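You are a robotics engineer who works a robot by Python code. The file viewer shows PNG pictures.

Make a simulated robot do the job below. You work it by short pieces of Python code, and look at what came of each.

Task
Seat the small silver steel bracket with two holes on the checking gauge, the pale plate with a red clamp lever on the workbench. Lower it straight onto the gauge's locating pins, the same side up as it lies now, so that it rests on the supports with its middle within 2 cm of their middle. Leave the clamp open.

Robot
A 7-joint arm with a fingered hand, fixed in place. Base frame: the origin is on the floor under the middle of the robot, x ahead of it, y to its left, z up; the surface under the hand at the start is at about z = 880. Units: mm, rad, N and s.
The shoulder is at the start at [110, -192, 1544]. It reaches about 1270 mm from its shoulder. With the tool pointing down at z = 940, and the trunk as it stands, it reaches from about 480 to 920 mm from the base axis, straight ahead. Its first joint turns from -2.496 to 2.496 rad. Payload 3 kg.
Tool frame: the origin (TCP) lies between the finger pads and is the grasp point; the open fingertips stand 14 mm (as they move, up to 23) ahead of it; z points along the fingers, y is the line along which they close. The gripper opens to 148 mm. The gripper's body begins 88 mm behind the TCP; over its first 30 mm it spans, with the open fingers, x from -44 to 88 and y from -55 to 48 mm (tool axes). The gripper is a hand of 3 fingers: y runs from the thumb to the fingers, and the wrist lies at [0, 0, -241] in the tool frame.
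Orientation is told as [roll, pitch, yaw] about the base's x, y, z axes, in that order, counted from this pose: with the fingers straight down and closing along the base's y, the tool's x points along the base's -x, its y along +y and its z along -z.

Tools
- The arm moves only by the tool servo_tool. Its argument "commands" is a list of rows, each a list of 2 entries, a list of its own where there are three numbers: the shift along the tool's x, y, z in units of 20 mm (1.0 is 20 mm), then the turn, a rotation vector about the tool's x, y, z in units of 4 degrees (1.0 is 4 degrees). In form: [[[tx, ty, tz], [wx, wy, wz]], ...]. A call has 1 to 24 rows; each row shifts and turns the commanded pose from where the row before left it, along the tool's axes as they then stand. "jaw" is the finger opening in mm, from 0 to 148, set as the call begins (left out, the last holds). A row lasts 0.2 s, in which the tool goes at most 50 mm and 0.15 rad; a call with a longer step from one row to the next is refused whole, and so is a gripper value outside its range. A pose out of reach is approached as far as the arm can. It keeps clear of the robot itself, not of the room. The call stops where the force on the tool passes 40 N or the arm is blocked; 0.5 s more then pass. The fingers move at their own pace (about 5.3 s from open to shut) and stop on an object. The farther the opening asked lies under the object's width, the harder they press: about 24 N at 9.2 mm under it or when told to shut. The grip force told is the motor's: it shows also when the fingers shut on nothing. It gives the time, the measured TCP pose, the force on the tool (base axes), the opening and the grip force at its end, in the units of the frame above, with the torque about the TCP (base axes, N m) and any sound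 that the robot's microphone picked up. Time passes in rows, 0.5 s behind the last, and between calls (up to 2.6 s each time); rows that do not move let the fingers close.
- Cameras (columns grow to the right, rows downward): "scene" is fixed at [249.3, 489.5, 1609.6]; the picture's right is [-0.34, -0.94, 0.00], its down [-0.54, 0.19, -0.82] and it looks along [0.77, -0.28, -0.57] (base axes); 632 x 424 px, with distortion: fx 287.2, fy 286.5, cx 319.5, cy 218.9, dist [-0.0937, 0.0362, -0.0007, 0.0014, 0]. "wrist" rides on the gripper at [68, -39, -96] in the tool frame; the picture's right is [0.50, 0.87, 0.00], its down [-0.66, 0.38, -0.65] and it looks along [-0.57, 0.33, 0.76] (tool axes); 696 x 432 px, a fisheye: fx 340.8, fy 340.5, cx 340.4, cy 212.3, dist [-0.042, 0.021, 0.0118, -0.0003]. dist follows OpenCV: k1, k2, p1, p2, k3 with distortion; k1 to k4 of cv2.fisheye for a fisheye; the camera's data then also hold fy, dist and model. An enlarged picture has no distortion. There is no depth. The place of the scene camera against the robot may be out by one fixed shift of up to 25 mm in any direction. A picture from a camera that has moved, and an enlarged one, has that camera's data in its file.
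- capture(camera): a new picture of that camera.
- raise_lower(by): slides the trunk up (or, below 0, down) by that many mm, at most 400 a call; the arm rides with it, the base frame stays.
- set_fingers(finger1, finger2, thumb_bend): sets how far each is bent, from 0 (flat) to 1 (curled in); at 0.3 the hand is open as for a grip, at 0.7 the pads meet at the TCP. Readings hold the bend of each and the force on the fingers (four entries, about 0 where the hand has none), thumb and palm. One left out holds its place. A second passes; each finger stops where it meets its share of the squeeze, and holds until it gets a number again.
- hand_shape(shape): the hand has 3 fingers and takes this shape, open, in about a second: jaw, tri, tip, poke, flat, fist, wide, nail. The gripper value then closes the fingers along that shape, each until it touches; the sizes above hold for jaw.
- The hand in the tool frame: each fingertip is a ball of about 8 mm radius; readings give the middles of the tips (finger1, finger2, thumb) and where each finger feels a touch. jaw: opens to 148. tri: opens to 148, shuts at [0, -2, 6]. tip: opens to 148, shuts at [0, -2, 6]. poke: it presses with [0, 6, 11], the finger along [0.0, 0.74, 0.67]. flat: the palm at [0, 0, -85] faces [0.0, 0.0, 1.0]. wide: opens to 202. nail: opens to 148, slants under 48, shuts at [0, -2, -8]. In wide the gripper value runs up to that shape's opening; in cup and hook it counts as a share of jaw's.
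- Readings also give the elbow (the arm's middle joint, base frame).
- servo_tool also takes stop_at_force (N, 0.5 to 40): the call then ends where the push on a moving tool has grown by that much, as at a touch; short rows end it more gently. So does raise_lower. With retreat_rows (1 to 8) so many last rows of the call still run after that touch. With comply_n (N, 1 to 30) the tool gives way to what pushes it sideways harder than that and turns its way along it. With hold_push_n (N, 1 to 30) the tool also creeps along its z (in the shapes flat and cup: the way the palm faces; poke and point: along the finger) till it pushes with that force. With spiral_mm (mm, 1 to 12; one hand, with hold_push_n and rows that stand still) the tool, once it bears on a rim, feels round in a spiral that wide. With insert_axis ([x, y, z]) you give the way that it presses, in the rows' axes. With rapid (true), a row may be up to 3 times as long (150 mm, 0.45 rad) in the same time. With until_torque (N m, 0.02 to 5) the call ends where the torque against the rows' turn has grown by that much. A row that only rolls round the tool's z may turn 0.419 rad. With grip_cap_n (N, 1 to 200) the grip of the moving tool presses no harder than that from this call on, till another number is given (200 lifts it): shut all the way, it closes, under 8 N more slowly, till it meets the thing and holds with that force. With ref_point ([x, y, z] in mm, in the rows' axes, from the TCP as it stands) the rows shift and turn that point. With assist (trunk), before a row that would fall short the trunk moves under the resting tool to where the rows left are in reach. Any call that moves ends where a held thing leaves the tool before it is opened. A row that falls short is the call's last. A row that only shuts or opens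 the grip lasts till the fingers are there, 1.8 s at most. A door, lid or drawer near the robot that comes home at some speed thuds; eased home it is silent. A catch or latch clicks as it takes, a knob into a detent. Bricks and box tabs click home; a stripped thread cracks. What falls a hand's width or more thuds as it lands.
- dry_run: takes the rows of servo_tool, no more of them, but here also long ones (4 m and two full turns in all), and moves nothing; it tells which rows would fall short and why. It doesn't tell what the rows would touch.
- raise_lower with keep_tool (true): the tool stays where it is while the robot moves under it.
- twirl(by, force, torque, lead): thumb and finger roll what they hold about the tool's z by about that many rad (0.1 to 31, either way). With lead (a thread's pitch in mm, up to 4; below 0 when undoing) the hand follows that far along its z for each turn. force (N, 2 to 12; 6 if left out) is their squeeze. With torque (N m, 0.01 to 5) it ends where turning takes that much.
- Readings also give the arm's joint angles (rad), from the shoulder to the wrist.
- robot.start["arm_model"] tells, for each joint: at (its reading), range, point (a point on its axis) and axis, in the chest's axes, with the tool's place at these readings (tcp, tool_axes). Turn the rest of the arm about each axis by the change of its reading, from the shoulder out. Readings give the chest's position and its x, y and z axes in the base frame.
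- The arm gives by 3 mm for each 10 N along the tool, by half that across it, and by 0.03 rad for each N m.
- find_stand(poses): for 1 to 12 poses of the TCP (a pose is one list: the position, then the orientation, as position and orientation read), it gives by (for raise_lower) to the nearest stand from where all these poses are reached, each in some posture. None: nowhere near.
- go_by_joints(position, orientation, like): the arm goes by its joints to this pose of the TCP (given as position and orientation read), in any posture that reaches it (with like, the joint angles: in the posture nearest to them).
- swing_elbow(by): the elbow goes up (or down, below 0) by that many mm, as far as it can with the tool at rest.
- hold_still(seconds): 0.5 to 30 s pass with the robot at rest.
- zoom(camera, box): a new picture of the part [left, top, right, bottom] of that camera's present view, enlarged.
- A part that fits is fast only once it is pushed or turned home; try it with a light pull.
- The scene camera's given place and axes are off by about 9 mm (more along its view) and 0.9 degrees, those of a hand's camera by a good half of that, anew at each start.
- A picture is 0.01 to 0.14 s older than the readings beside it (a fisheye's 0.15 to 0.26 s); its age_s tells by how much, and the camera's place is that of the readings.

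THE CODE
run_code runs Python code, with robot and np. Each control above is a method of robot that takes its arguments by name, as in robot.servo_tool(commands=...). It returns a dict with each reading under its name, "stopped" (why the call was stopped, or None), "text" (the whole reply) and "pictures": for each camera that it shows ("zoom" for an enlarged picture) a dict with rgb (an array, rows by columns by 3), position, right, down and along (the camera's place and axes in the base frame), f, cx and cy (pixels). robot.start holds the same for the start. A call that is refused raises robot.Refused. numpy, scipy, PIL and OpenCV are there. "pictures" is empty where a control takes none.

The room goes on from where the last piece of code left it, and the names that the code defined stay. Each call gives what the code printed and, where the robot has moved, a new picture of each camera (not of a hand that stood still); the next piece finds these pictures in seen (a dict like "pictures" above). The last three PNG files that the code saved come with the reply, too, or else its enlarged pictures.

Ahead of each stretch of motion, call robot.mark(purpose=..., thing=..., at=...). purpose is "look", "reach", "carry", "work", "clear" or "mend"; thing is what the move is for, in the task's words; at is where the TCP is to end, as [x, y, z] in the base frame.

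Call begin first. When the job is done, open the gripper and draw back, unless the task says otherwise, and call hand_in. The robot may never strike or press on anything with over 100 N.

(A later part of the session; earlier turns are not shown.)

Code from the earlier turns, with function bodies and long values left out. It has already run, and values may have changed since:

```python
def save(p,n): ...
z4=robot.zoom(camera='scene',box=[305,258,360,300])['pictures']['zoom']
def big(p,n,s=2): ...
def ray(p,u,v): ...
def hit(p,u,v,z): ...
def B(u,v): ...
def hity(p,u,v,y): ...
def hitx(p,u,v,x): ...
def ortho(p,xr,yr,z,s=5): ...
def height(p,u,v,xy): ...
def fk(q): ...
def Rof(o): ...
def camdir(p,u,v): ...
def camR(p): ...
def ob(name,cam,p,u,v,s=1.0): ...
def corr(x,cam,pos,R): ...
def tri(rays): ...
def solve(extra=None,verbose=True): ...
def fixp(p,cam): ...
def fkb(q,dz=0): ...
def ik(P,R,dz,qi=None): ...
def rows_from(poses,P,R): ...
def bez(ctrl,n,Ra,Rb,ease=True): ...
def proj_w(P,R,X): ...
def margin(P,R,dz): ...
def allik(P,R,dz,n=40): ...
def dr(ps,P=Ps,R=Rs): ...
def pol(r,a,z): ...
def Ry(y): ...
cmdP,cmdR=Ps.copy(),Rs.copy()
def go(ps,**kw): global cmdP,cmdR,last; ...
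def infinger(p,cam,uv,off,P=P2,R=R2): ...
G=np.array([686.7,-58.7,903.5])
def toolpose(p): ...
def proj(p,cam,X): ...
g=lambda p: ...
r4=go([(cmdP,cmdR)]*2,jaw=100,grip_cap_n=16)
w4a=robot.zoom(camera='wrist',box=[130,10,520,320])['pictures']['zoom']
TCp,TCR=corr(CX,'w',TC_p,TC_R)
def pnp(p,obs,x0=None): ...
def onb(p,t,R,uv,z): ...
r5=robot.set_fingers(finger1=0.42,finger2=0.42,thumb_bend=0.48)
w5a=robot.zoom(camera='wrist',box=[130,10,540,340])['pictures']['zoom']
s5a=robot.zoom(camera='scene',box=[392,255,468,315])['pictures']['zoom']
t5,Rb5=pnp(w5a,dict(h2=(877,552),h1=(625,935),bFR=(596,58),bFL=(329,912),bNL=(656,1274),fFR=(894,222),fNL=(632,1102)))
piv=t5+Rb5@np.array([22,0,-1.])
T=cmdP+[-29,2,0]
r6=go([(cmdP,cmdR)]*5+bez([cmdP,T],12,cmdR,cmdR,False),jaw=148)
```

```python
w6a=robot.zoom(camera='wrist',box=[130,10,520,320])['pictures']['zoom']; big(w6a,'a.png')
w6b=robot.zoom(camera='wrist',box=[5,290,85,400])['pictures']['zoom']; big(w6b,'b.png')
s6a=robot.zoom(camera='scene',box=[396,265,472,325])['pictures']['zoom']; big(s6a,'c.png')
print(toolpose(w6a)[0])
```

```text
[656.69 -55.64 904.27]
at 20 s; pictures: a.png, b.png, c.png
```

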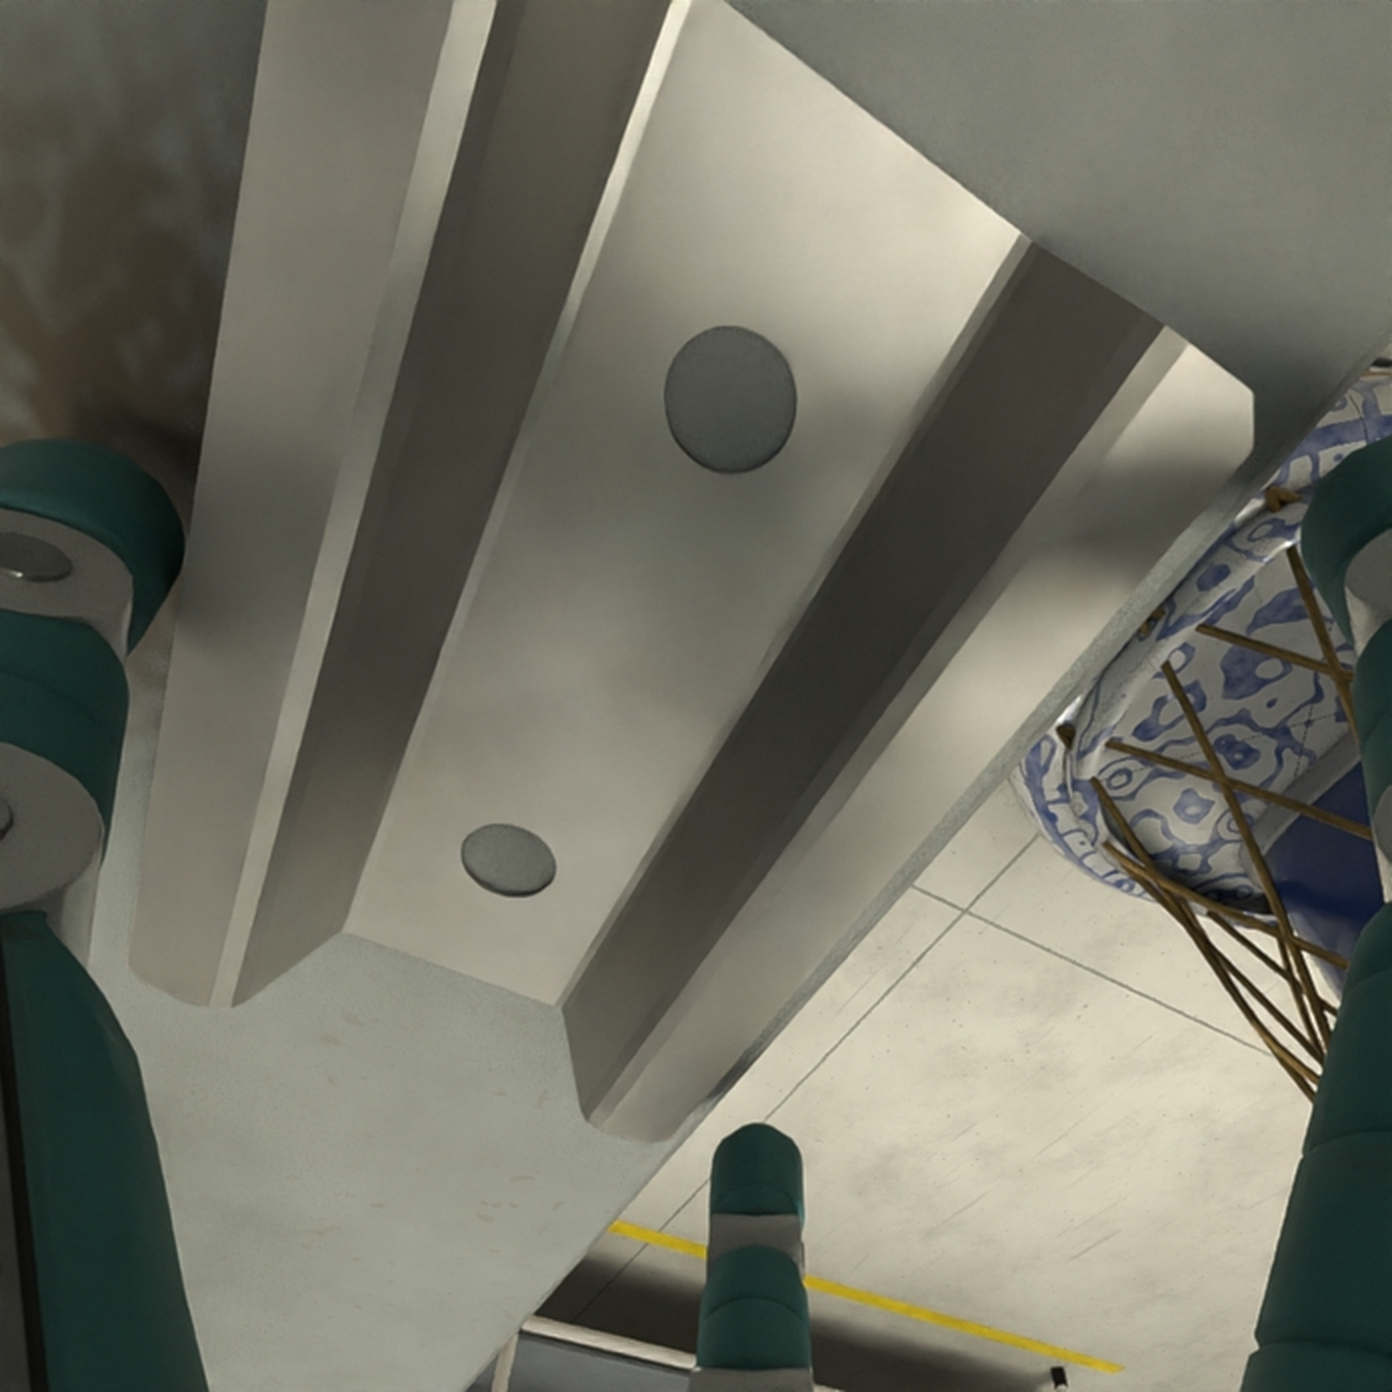

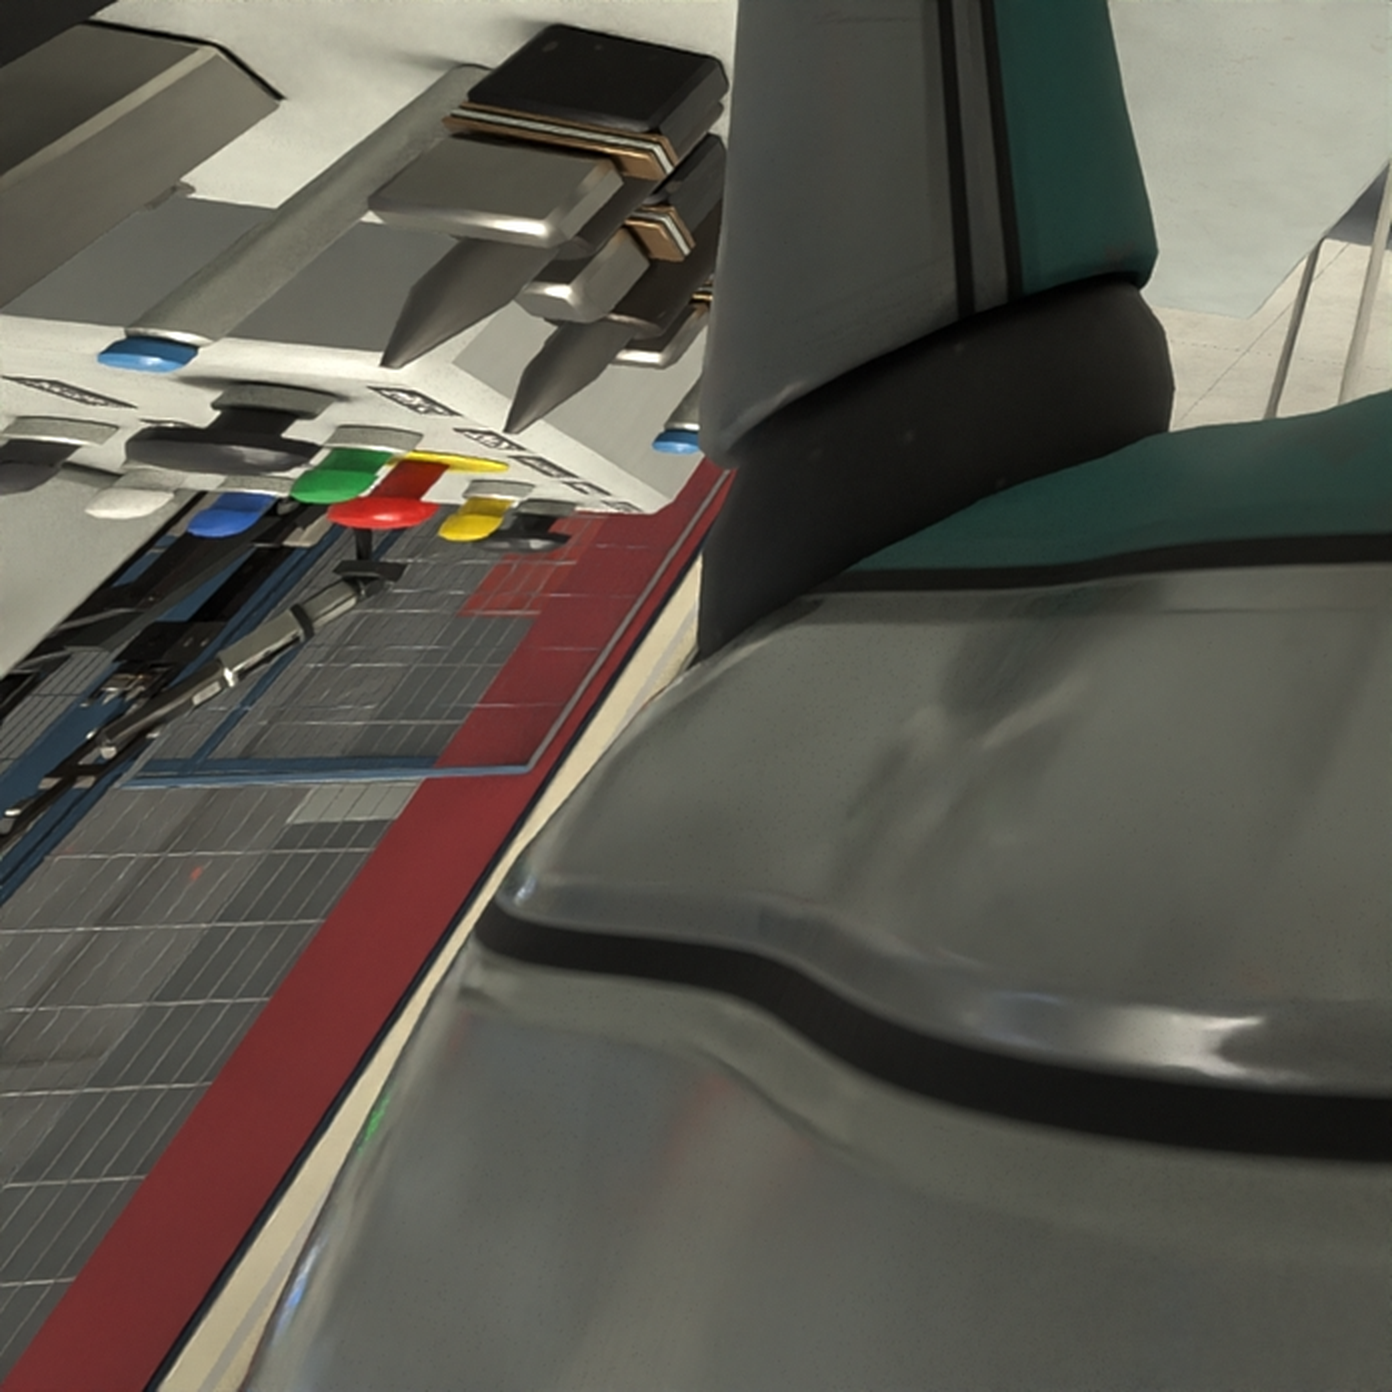

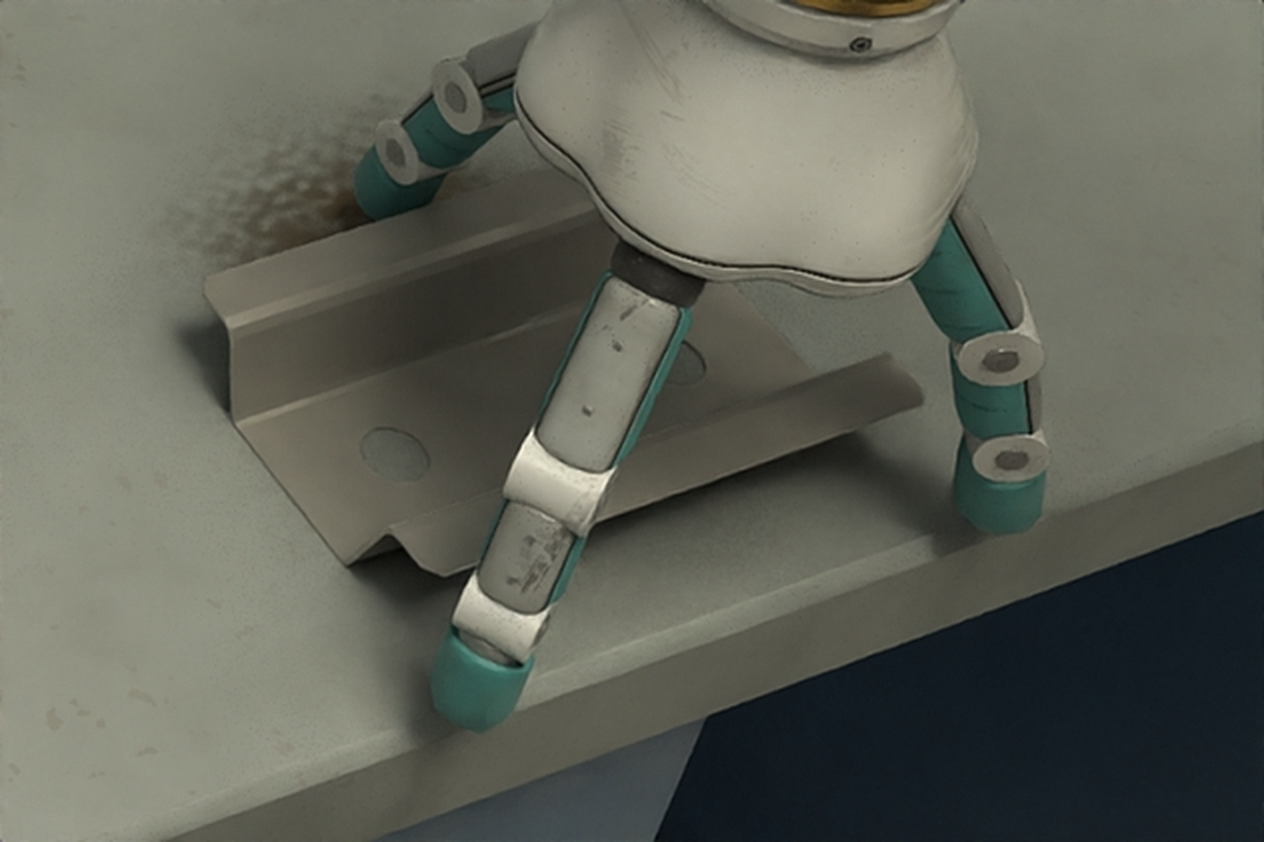

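```python
t6,Rb6=pnp(w6a,dict(h2=(730.5,400),h1=(508.5,860.5),bNR=(1253,449),bNL=(670,1138),bFL=(129,967),fNR=(1019,233),fFL=(348,932),fNL=(555,1005),cNR=(1253,391)))
for n,a,b in (('p1',(508,431),(386,320)),('p2',(386,366),(861,190)),('sens2',(143,361),(707,45))): ob(n,'w',w6b,*a); ob(n,'s',z4,*b)
ob('sens1','w',w6b,676,446)
CX2,PT2=solve(verbose=False)
for n in ('p1','p2','sens1','sens2','h1','h2'): print(n,PT2[n])
# tip bottom against the flange, from the scene picture
P6,R6=toolpose(w6a)
print([infinger(s6a,'s',uv,o,P6,R6) for uv,o in (((1001,360),10),((1011,460),9),((999,497),0))])
```

```text
t [  2.13 -26.12  22.75] rot deg [-0.73 -0.24  0.33] res [0.26 0.18 0.14 0.37 0.33 0.1  0.23 0.27 0.14]
p1 [817.81 259.61 958.26]
p2 [817.72 180.2  958.9 ]
sens1 [779.58 250.39 959.79]
sens2 [854.77 190.47 960.03]
h1 [707.86 -18.48 880.56]
h2 [708.01 -98.65 880.75]
[array([ 64.2, -48.9]), array([ 76. , -16.7]), array([82.3,  6.1])]
at 20 s; pictures: none, as the robot has not moved
```

```python
T=cmdP+[4.5,2,-7.5]; Rb2=Rof([0,0,np.pi/2+0.010])
robot.mark(purpose='reach',thing='small silver steel bracket',at=list(map(float,T)))
r7=go([(cmdP+[2.5,1,-2],Rb2),(cmdP+[4,1.7,-5],Rb2),(T,Rb2)])
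if not r7['stopped'] and max(r7['finger forces'])<1:
    r8=go([(cmdP,cmdR)]*3,jaw=116,grip_cap_n=12)
w8a=robot.zoom(camera='wrist',box=[130,10,540,340])['pictures']['zoom']; big(w8a,'a.png')
s8a=robot.zoom(camera='scene',box=[396,265,472,325])['pictures']['zoom']; big(s8a,'c.png')
```

```text
clock: 20.7
position: [662.9, -54.6, 897.9]
orientation: [0.0, 0.0, 1.576]
force: [0.8, 1.4, -0.2]
torque: [-0.02, 0.0, 0.01]
gripper_width: 147.4
grasp_force: 0.1
shape: jaw
bend: [0.3, 0.3, 0.3]
finger forces: [0.0, 0.0, 0.1, 0.0, 0.0, 0.0]
fingertips: [[71.1, 41.2, 5.9], [-70.7, 40.8, 5.7], [0.1, -81.7, 6.4]]
joint angles: [0.511, 0.518, -0.567, -0.274, -0.038, -0.157, -2.487]
elbow: [575.0, -115.7, 1422.0]
joints allow a turn about the tool's z of: [5.585, -0.524]
trunk travel left (down, up): [-862.0, 28.0]
chest position: [3.5, -1.8, 1659.8]
chest axes: [[1.0, -0.0001, -0.002], [0.0001, 1.0, 0.0011], [0.002, -0.0011, 1.0]]
clock: 22.8
position: [663.4, -54.6, 898.0]
orientation: [0.0, 0.0, 1.576]
force: [-0.6, 0.1, 0.3]
mean force: [0.05, 0.01, -0.23]
torque: [-0.03, -0.04, 0.02]
gripper_width: 114.6
grasp_force: 0.7
shape: jaw
bend: [0.41, 0.4, 0.38]
finger forces: [0.6, 0.7, 0.0, 0.0, 1.0, 0.0]
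fingertips: [[53.5, 33.1, 5.7], [-55.2, 34.2, 7.0], [0.0, -69.4, 6.2]]
touch: [[57.3, 27.1, -6.4], [-57.8, 26.6, -7.2], [0.1, -63.7, -8.0]]
joint angles: [0.51, 0.518, -0.567, -0.274, -0.04, -0.155, -2.485]
elbow: [579.4, -113.9, 1428.6]
joints allow a turn about the tool's z of: [5.585, -0.524]
trunk travel left (down, up): [-862.0, 28.0]
chest position: [3.5, -1.8, 1659.8]
chest axes: [[1.0, 0.0, -0.002], [0.0, 1.0, 0.0011], [0.002, -0.0011, 1.0]]
at 23 s; pictures: scene, wrist, a.png, c.png
```

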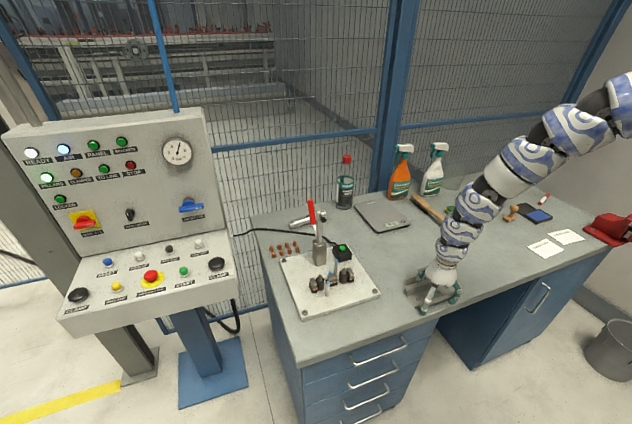

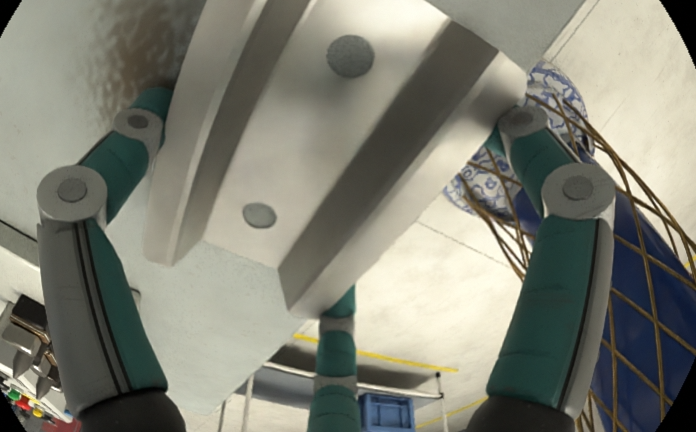

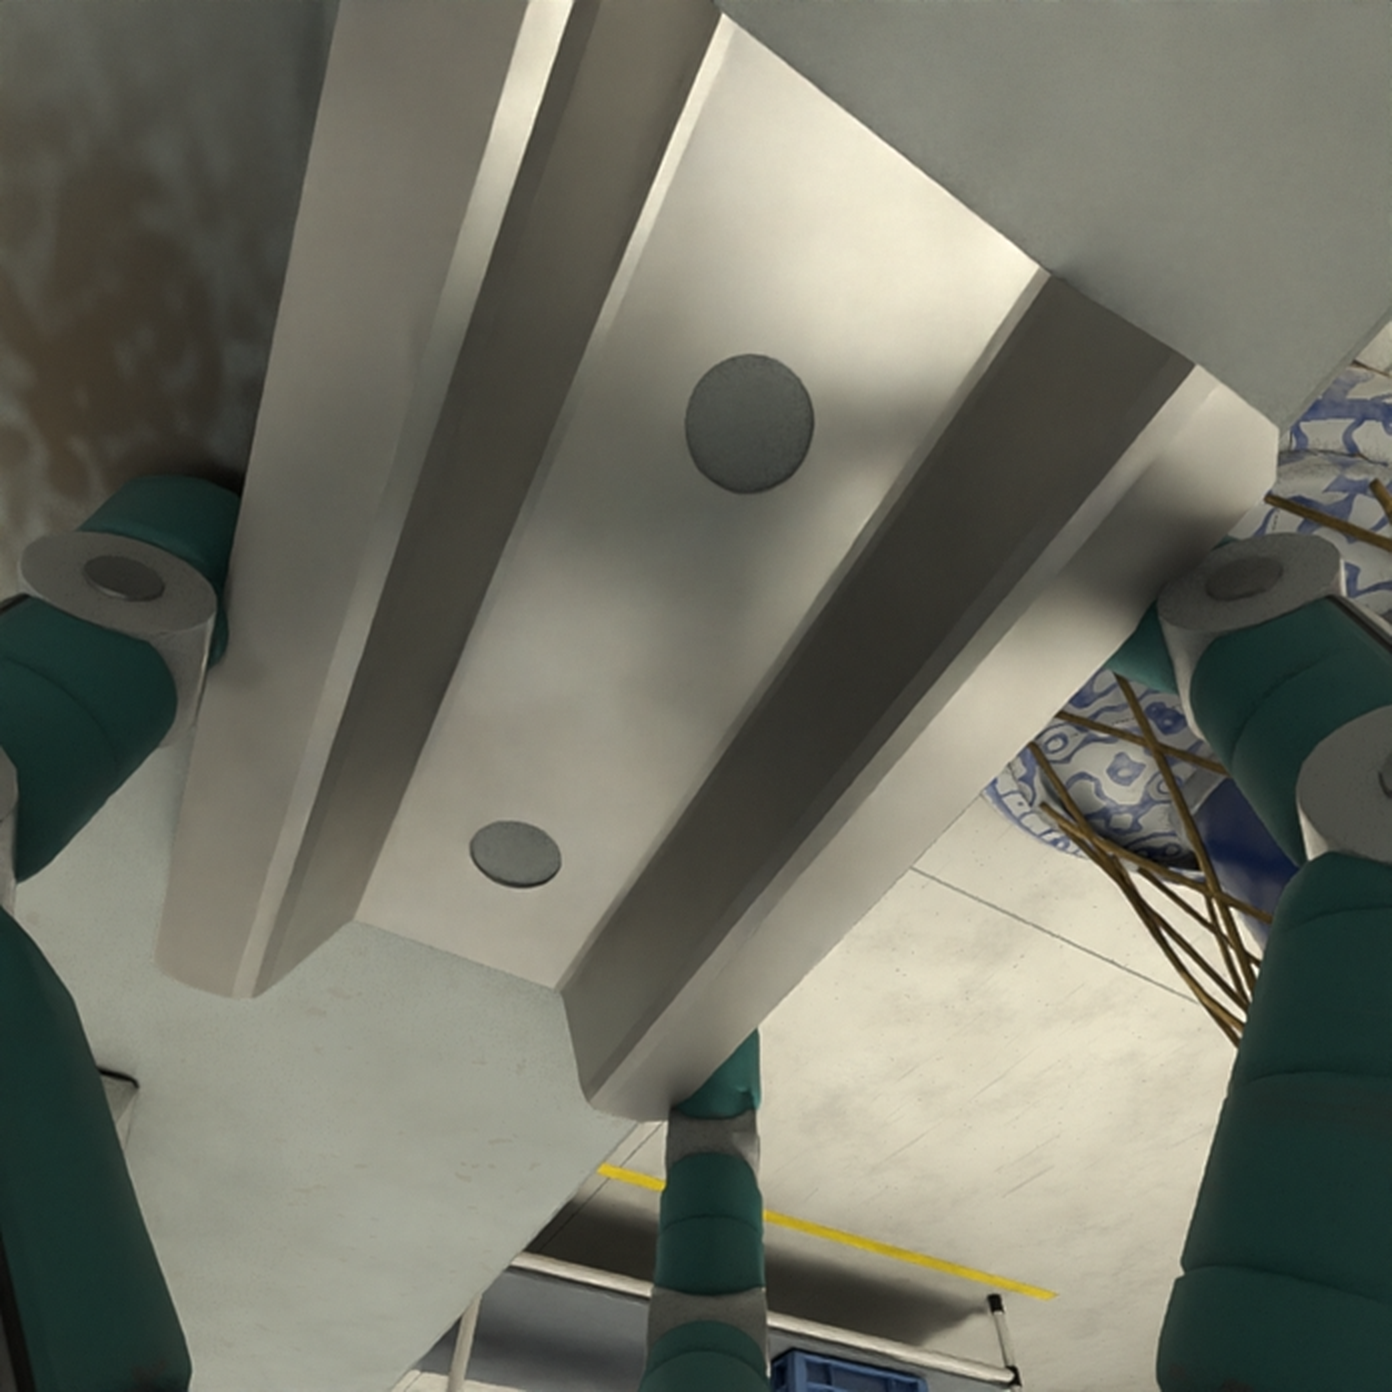

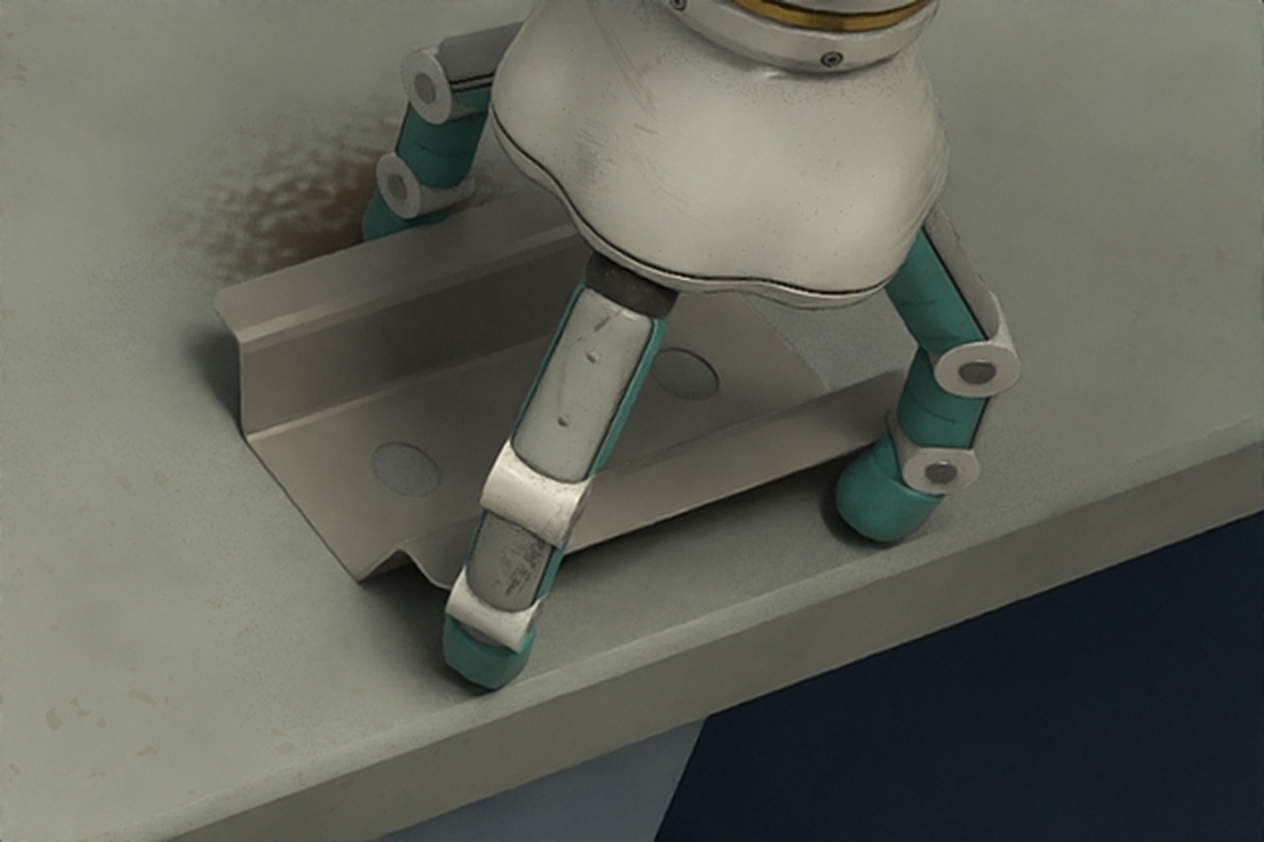

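```python
robot.mark(purpose='reach',thing='small silver steel bracket',at=list(map(float,cmdP)))
r9=go([(cmdP,cmdR)]*3,jaw=106,grip_cap_n=14)
w9a=robot.zoom(camera='wrist',box=[130,10,540,340])['pictures']['zoom']; big(w9a,'a.png')
s9a=robot.zoom(camera='scene',box=[396,265,472,325])['pictures']['zoom']; big(s9a,'c.png')
```

```text
clock: 24.2
position: [663.4, -54.7, 897.7]
orientation: [0.0, 0.0, 1.576]
force: [0.3, -0.5, 0.3]
mean force: [0.27, -0.09, -0.1]
torque: [0.01, 0.03, 0.01]
gripper_width: 100.2
grasp_force: 1.0
shape: jaw
bend: [0.44, 0.44, 0.41]
finger forces: [2.7, 2.8, 0.0, 0.1, 5.5, 0.0]
fingertips: [[46.5, 30.5, 5.5], [-47.2, 31.1, 6.3], [-0.5, -67.6, 4.8]]
touch: [[52.8, 27.5, -10.1], [-53.9, 27.4, -10.1], [-0.3, -62.2, -7.9]]
joint angles: [0.51, 0.518, -0.565, -0.272, -0.042, -0.157, -2.487]
elbow: [577.2, -115.9, 1426.7]
joints allow a turn about the tool's z of: [5.585, -0.524]
trunk travel left (down, up): [-862.0, 28.0]
chest position: [3.6, -1.8, 1659.8]
chest axes: [[1.0, 0.0, -0.0021], [0.0, 1.0, 0.0011], [0.0021, -0.0011, 1.0]]
at 24 s; pictures: scene, wrist, a.png, c.png
```

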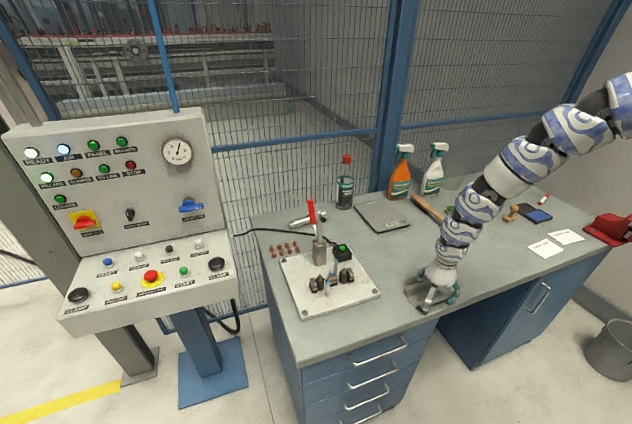

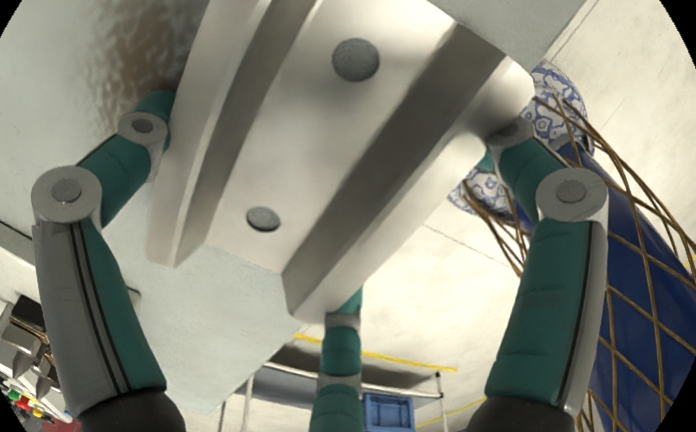

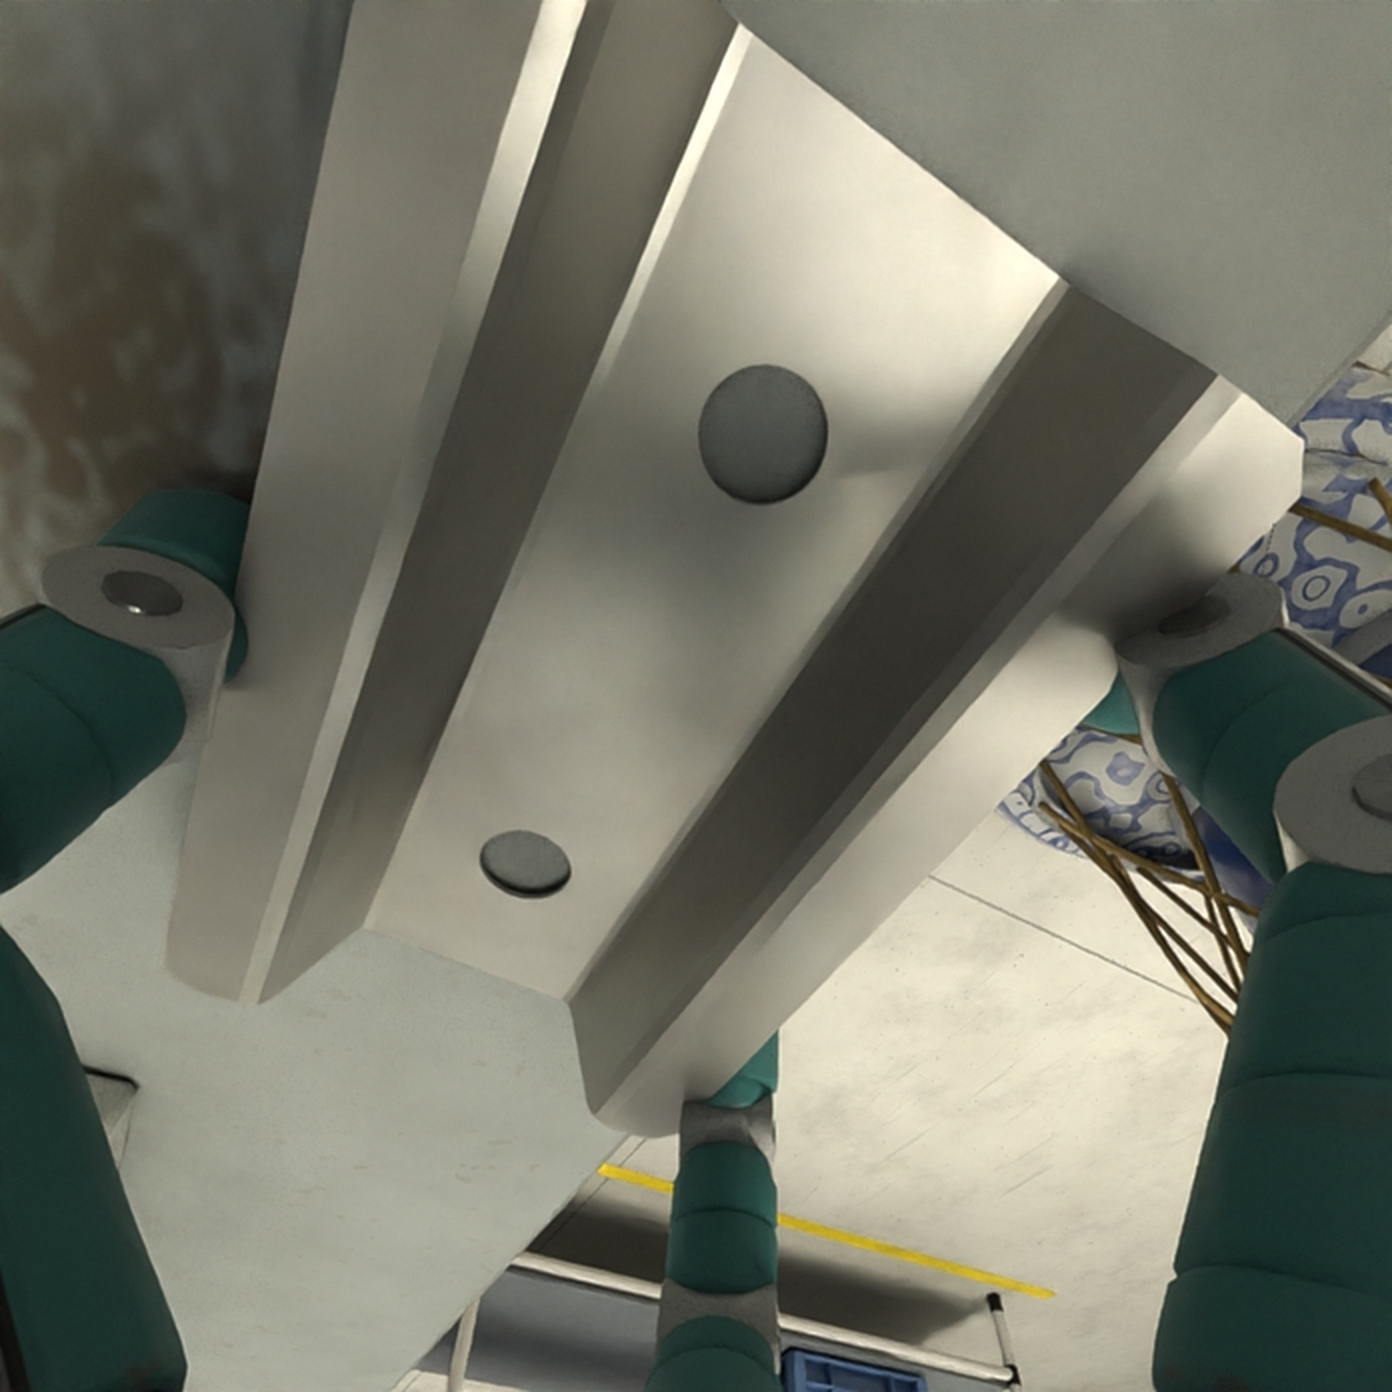

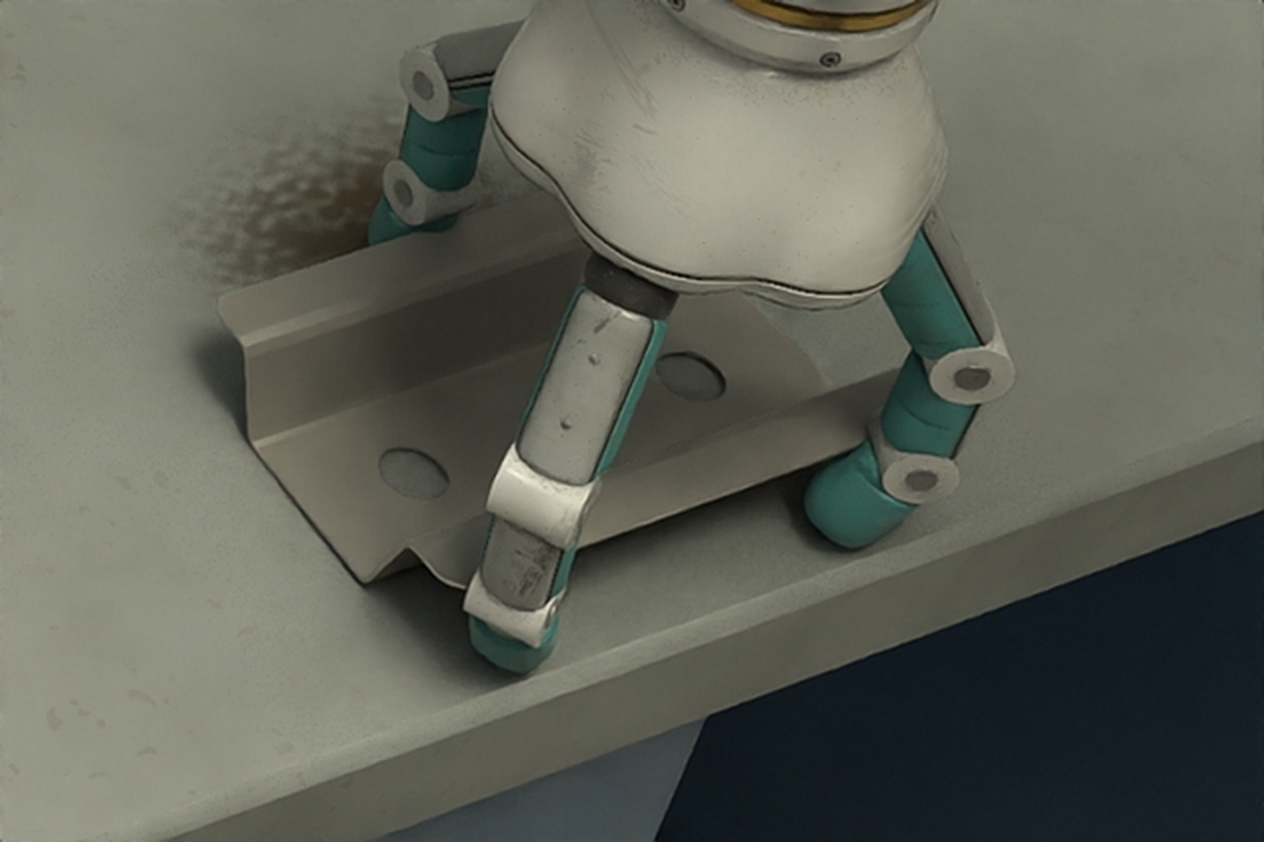

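```python
t9,Rb9=pnp(w9a,dict(h2=(763.5,434.5),h1=(526,864.5),bNR=(1301,496),bFL=(164,965),fNR=(1059,277),fFL=(376,928),fNL=(563,998),cNR=(1303,437),fFR=(750,32)))
for k,t in zip(('f1','f2','th'),r9['fingertips']): print(k,Rb9.T@(np.array(t)-t9))
T=cmdP+[14,6,26]
lift=bez([cmdP,cmdP+[0,0,16],T],6,cmdR,cmdR)
t=dr(lift,cmdP,cmdR); print(t)
if t.startswith('every'):
    robot.mark(purpose='carry',thing='small silver steel bracket',at=[800,224,953])
    r10=go(lift)
    w10a=robot.zoom(camera='wrist',box=[130,10,540,340])['pictures']['zoom']; big(w10a,'a.png')
```

```text
t [  3.72 -15.64  14.05] rot deg [-0.92  1.36  0.53] res [0.29 0.34 0.22 0.29 0.2  1.08 0.59 0.27 0.02]
f1 [-46.72 -42.47   6.76]
f2 [-46.45  51.23   7.46]
th [51.76  3.58 10.55]
every row is in reach
clock: 25.7
position: [676.1, -49.0, 923.3]
orientation: [0.0, 0.002, 1.576]
force: [-0.1, -0.8, 0.6]
torque: [-0.05, 0.01, 0.01]
gripper_width: 105.1
grasp_force: 0.1
shape: jaw
bend: [0.42, 0.42, 0.42]
finger forces: [0.0, 0.0, 0.1, 0.1, 0.0, 0.0]
fingertips: [[52.0, 30.6, 5.5], [-52.5, 29.7, 6.2], [-0.7, -61.0, 6.6]]
joint angles: [0.571, 0.529, -0.613, -0.255, 0.023, -0.187, -2.508]
elbow: [575.4, -121.8, 1442.8]
joints allow a turn about the tool's z of: [5.585, -0.524]
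trunk travel left (down, up): [-862.0, 28.0]
chest position: [3.6, -1.8, 1659.8]
chest axes: [[1.0, 0.0, -0.002], [0.0, 1.0, 0.0012], [0.002, -0.0012, 1.0]]
stopped in row 6: the held thing left the tool; the commanded pose is now the measured one
at 26 s; pictures: scene, wrist, a.png
```

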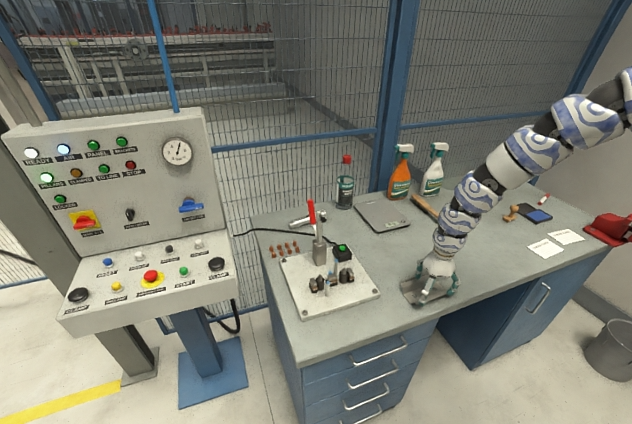

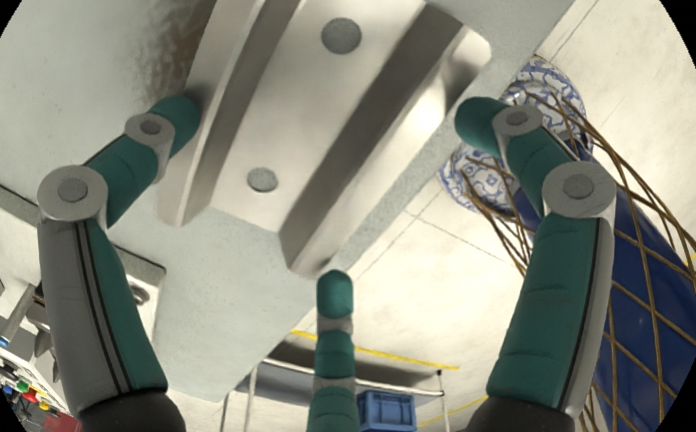

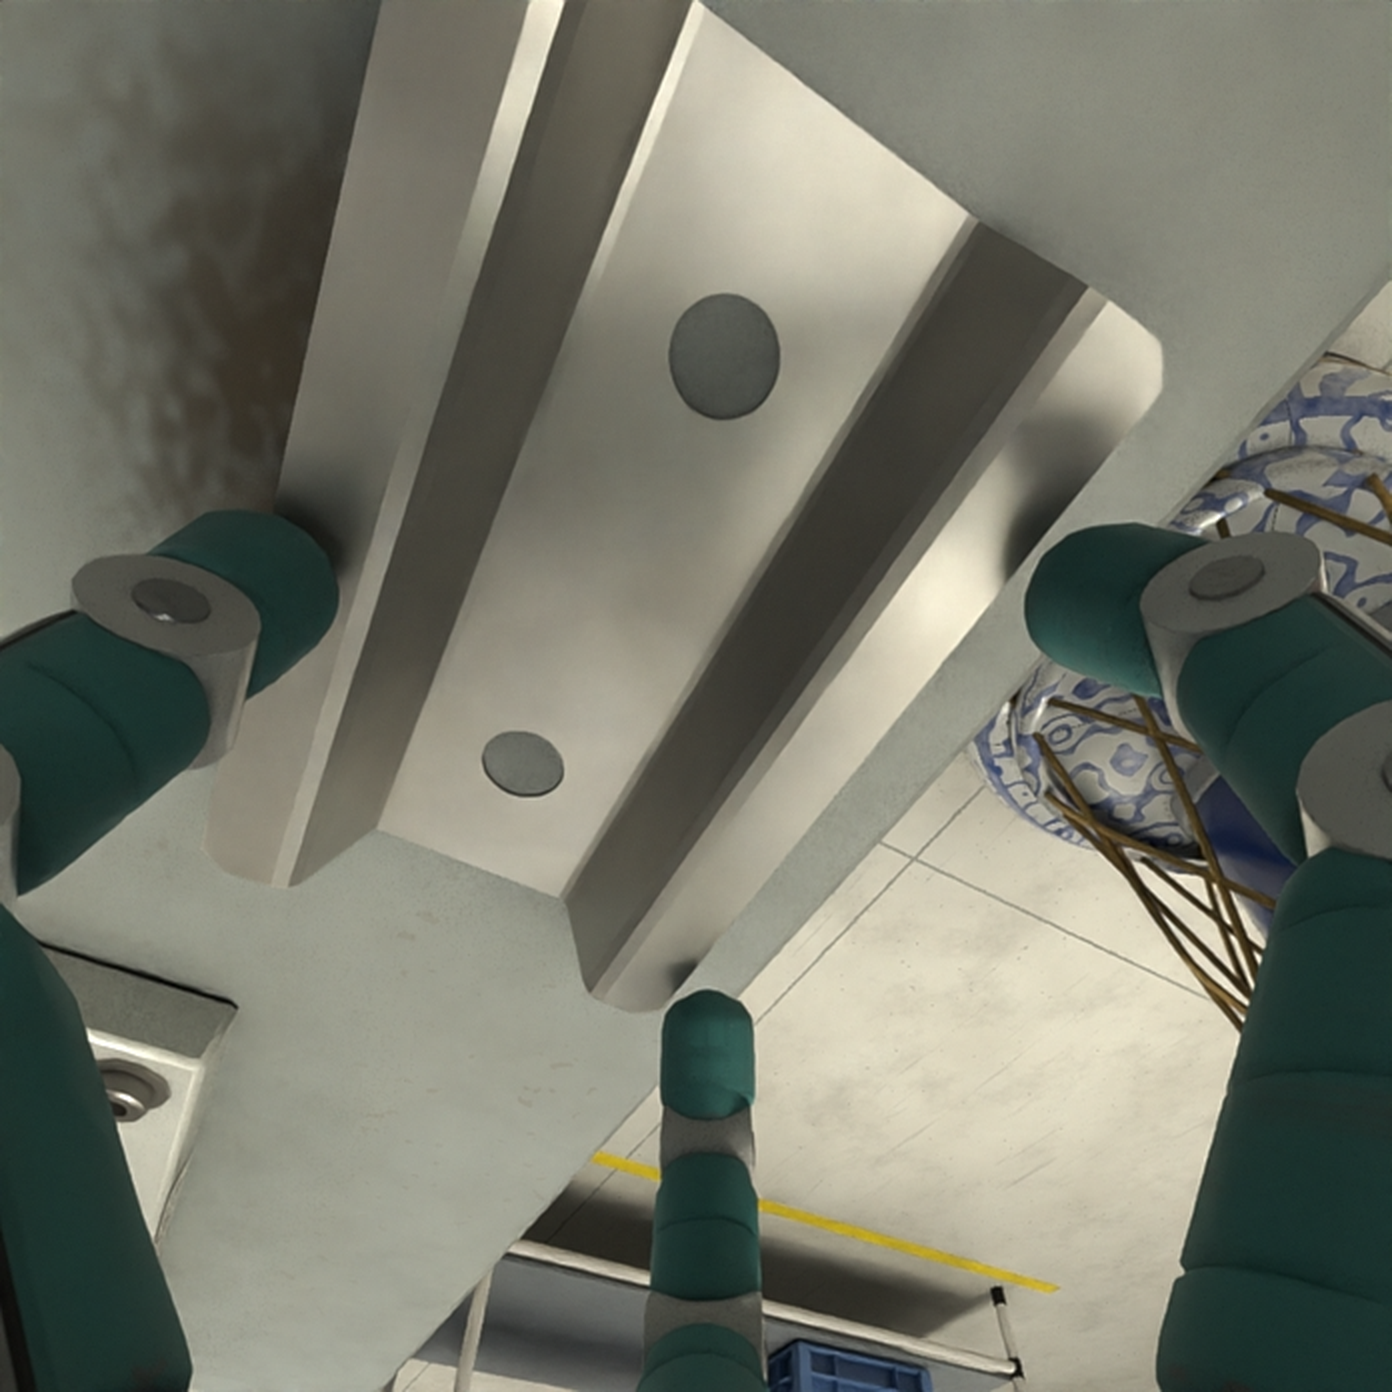

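```python
cmdP=np.array(r10['position']); cmdR=Rof(r10['orientation'])
t10,Rb10=pnp(w10a,dict(h2=(724.5,357),h1=(523,764.5),bNR=(1162,391),bNL=(661,1010),bFL=(203,848),fNR=(968,215),fFL=(382,831),fNL=(560,897),cNR=(1161,340)))
P10,R10=toolpose(w10a); P9,R9=toolpose(w9a)
print('before',P9+R9@t9,'now',P10+R10@t10,'hand',P9,P10)
def inthumb(p,uv,off):
    d=TCR@camdir(p,*B(*uv)); X=TCp+d*(off-TCp[0])/d[0]; return X[1:].round(1)
for nm,p,uv,tip in (('open',w6a,(27,557),r6['fingertips'][2]),('1N',w8a,(124,578),r8['fingertips'][2]),('5N',w9a,(143,592),r9['fingertips'][2]),('8N first',w4a,(152,625),r4['fingertips'][2]),('free .42',w10a,(171,600),r10['fingertips'][2]),('free .53',w5a,(324,661),r5['fingertips'][2])):
    j=inthumb(p,uv,9.5); print(nm,j,tip,'slant inward deg',np.degrees(np.arctan2(tip[1]-j[0],tip[2]-j[1])).round(1))
w10b=robot.zoom(camera='wrist',box=[30,70,230,250])['pictures']['zoom']; big(w10b,'a.png')
s10a=robot.zoom(camera='scene',box=[396,258,468,315])['pictures']['zoom']; big(s10a,'c.png')
```

```text
t [  4.79 -21.6   39.13] rot deg [-0.87  0.31  0.65] res [0.28 0.22 0.2  0.35 0.12 0.19 0.41 0.42 0.23]
before [677.82 -58.16 883.15] now [696.3  -52.47 883.87] hand [662.16 -54.52 897.2 ] [674.65 -47.74 922.98]
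open [-76.1 -18.6] [0.1, -81.7, 6.4] slant inward deg -12.6
1N [-67.6 -19.1] [0.0, -69.4, 6.2] slant inward deg -4.1
5N [-65.5 -19.9] [-0.5, -67.6, 4.8] slant inward deg -4.9
8N first [-65.3 -20.5] [0.1, -67.1, 5.0] slant inward deg -4.0
free .42 [-63.3 -19.3] [-0.7, -61.0, 6.6] slant inward deg 5.1
free .53 [-49.2 -18.3] [-0.8, -37.7, 5.3] slant inward deg 26.0
at 26 s; pictures: a.png, c.png
```

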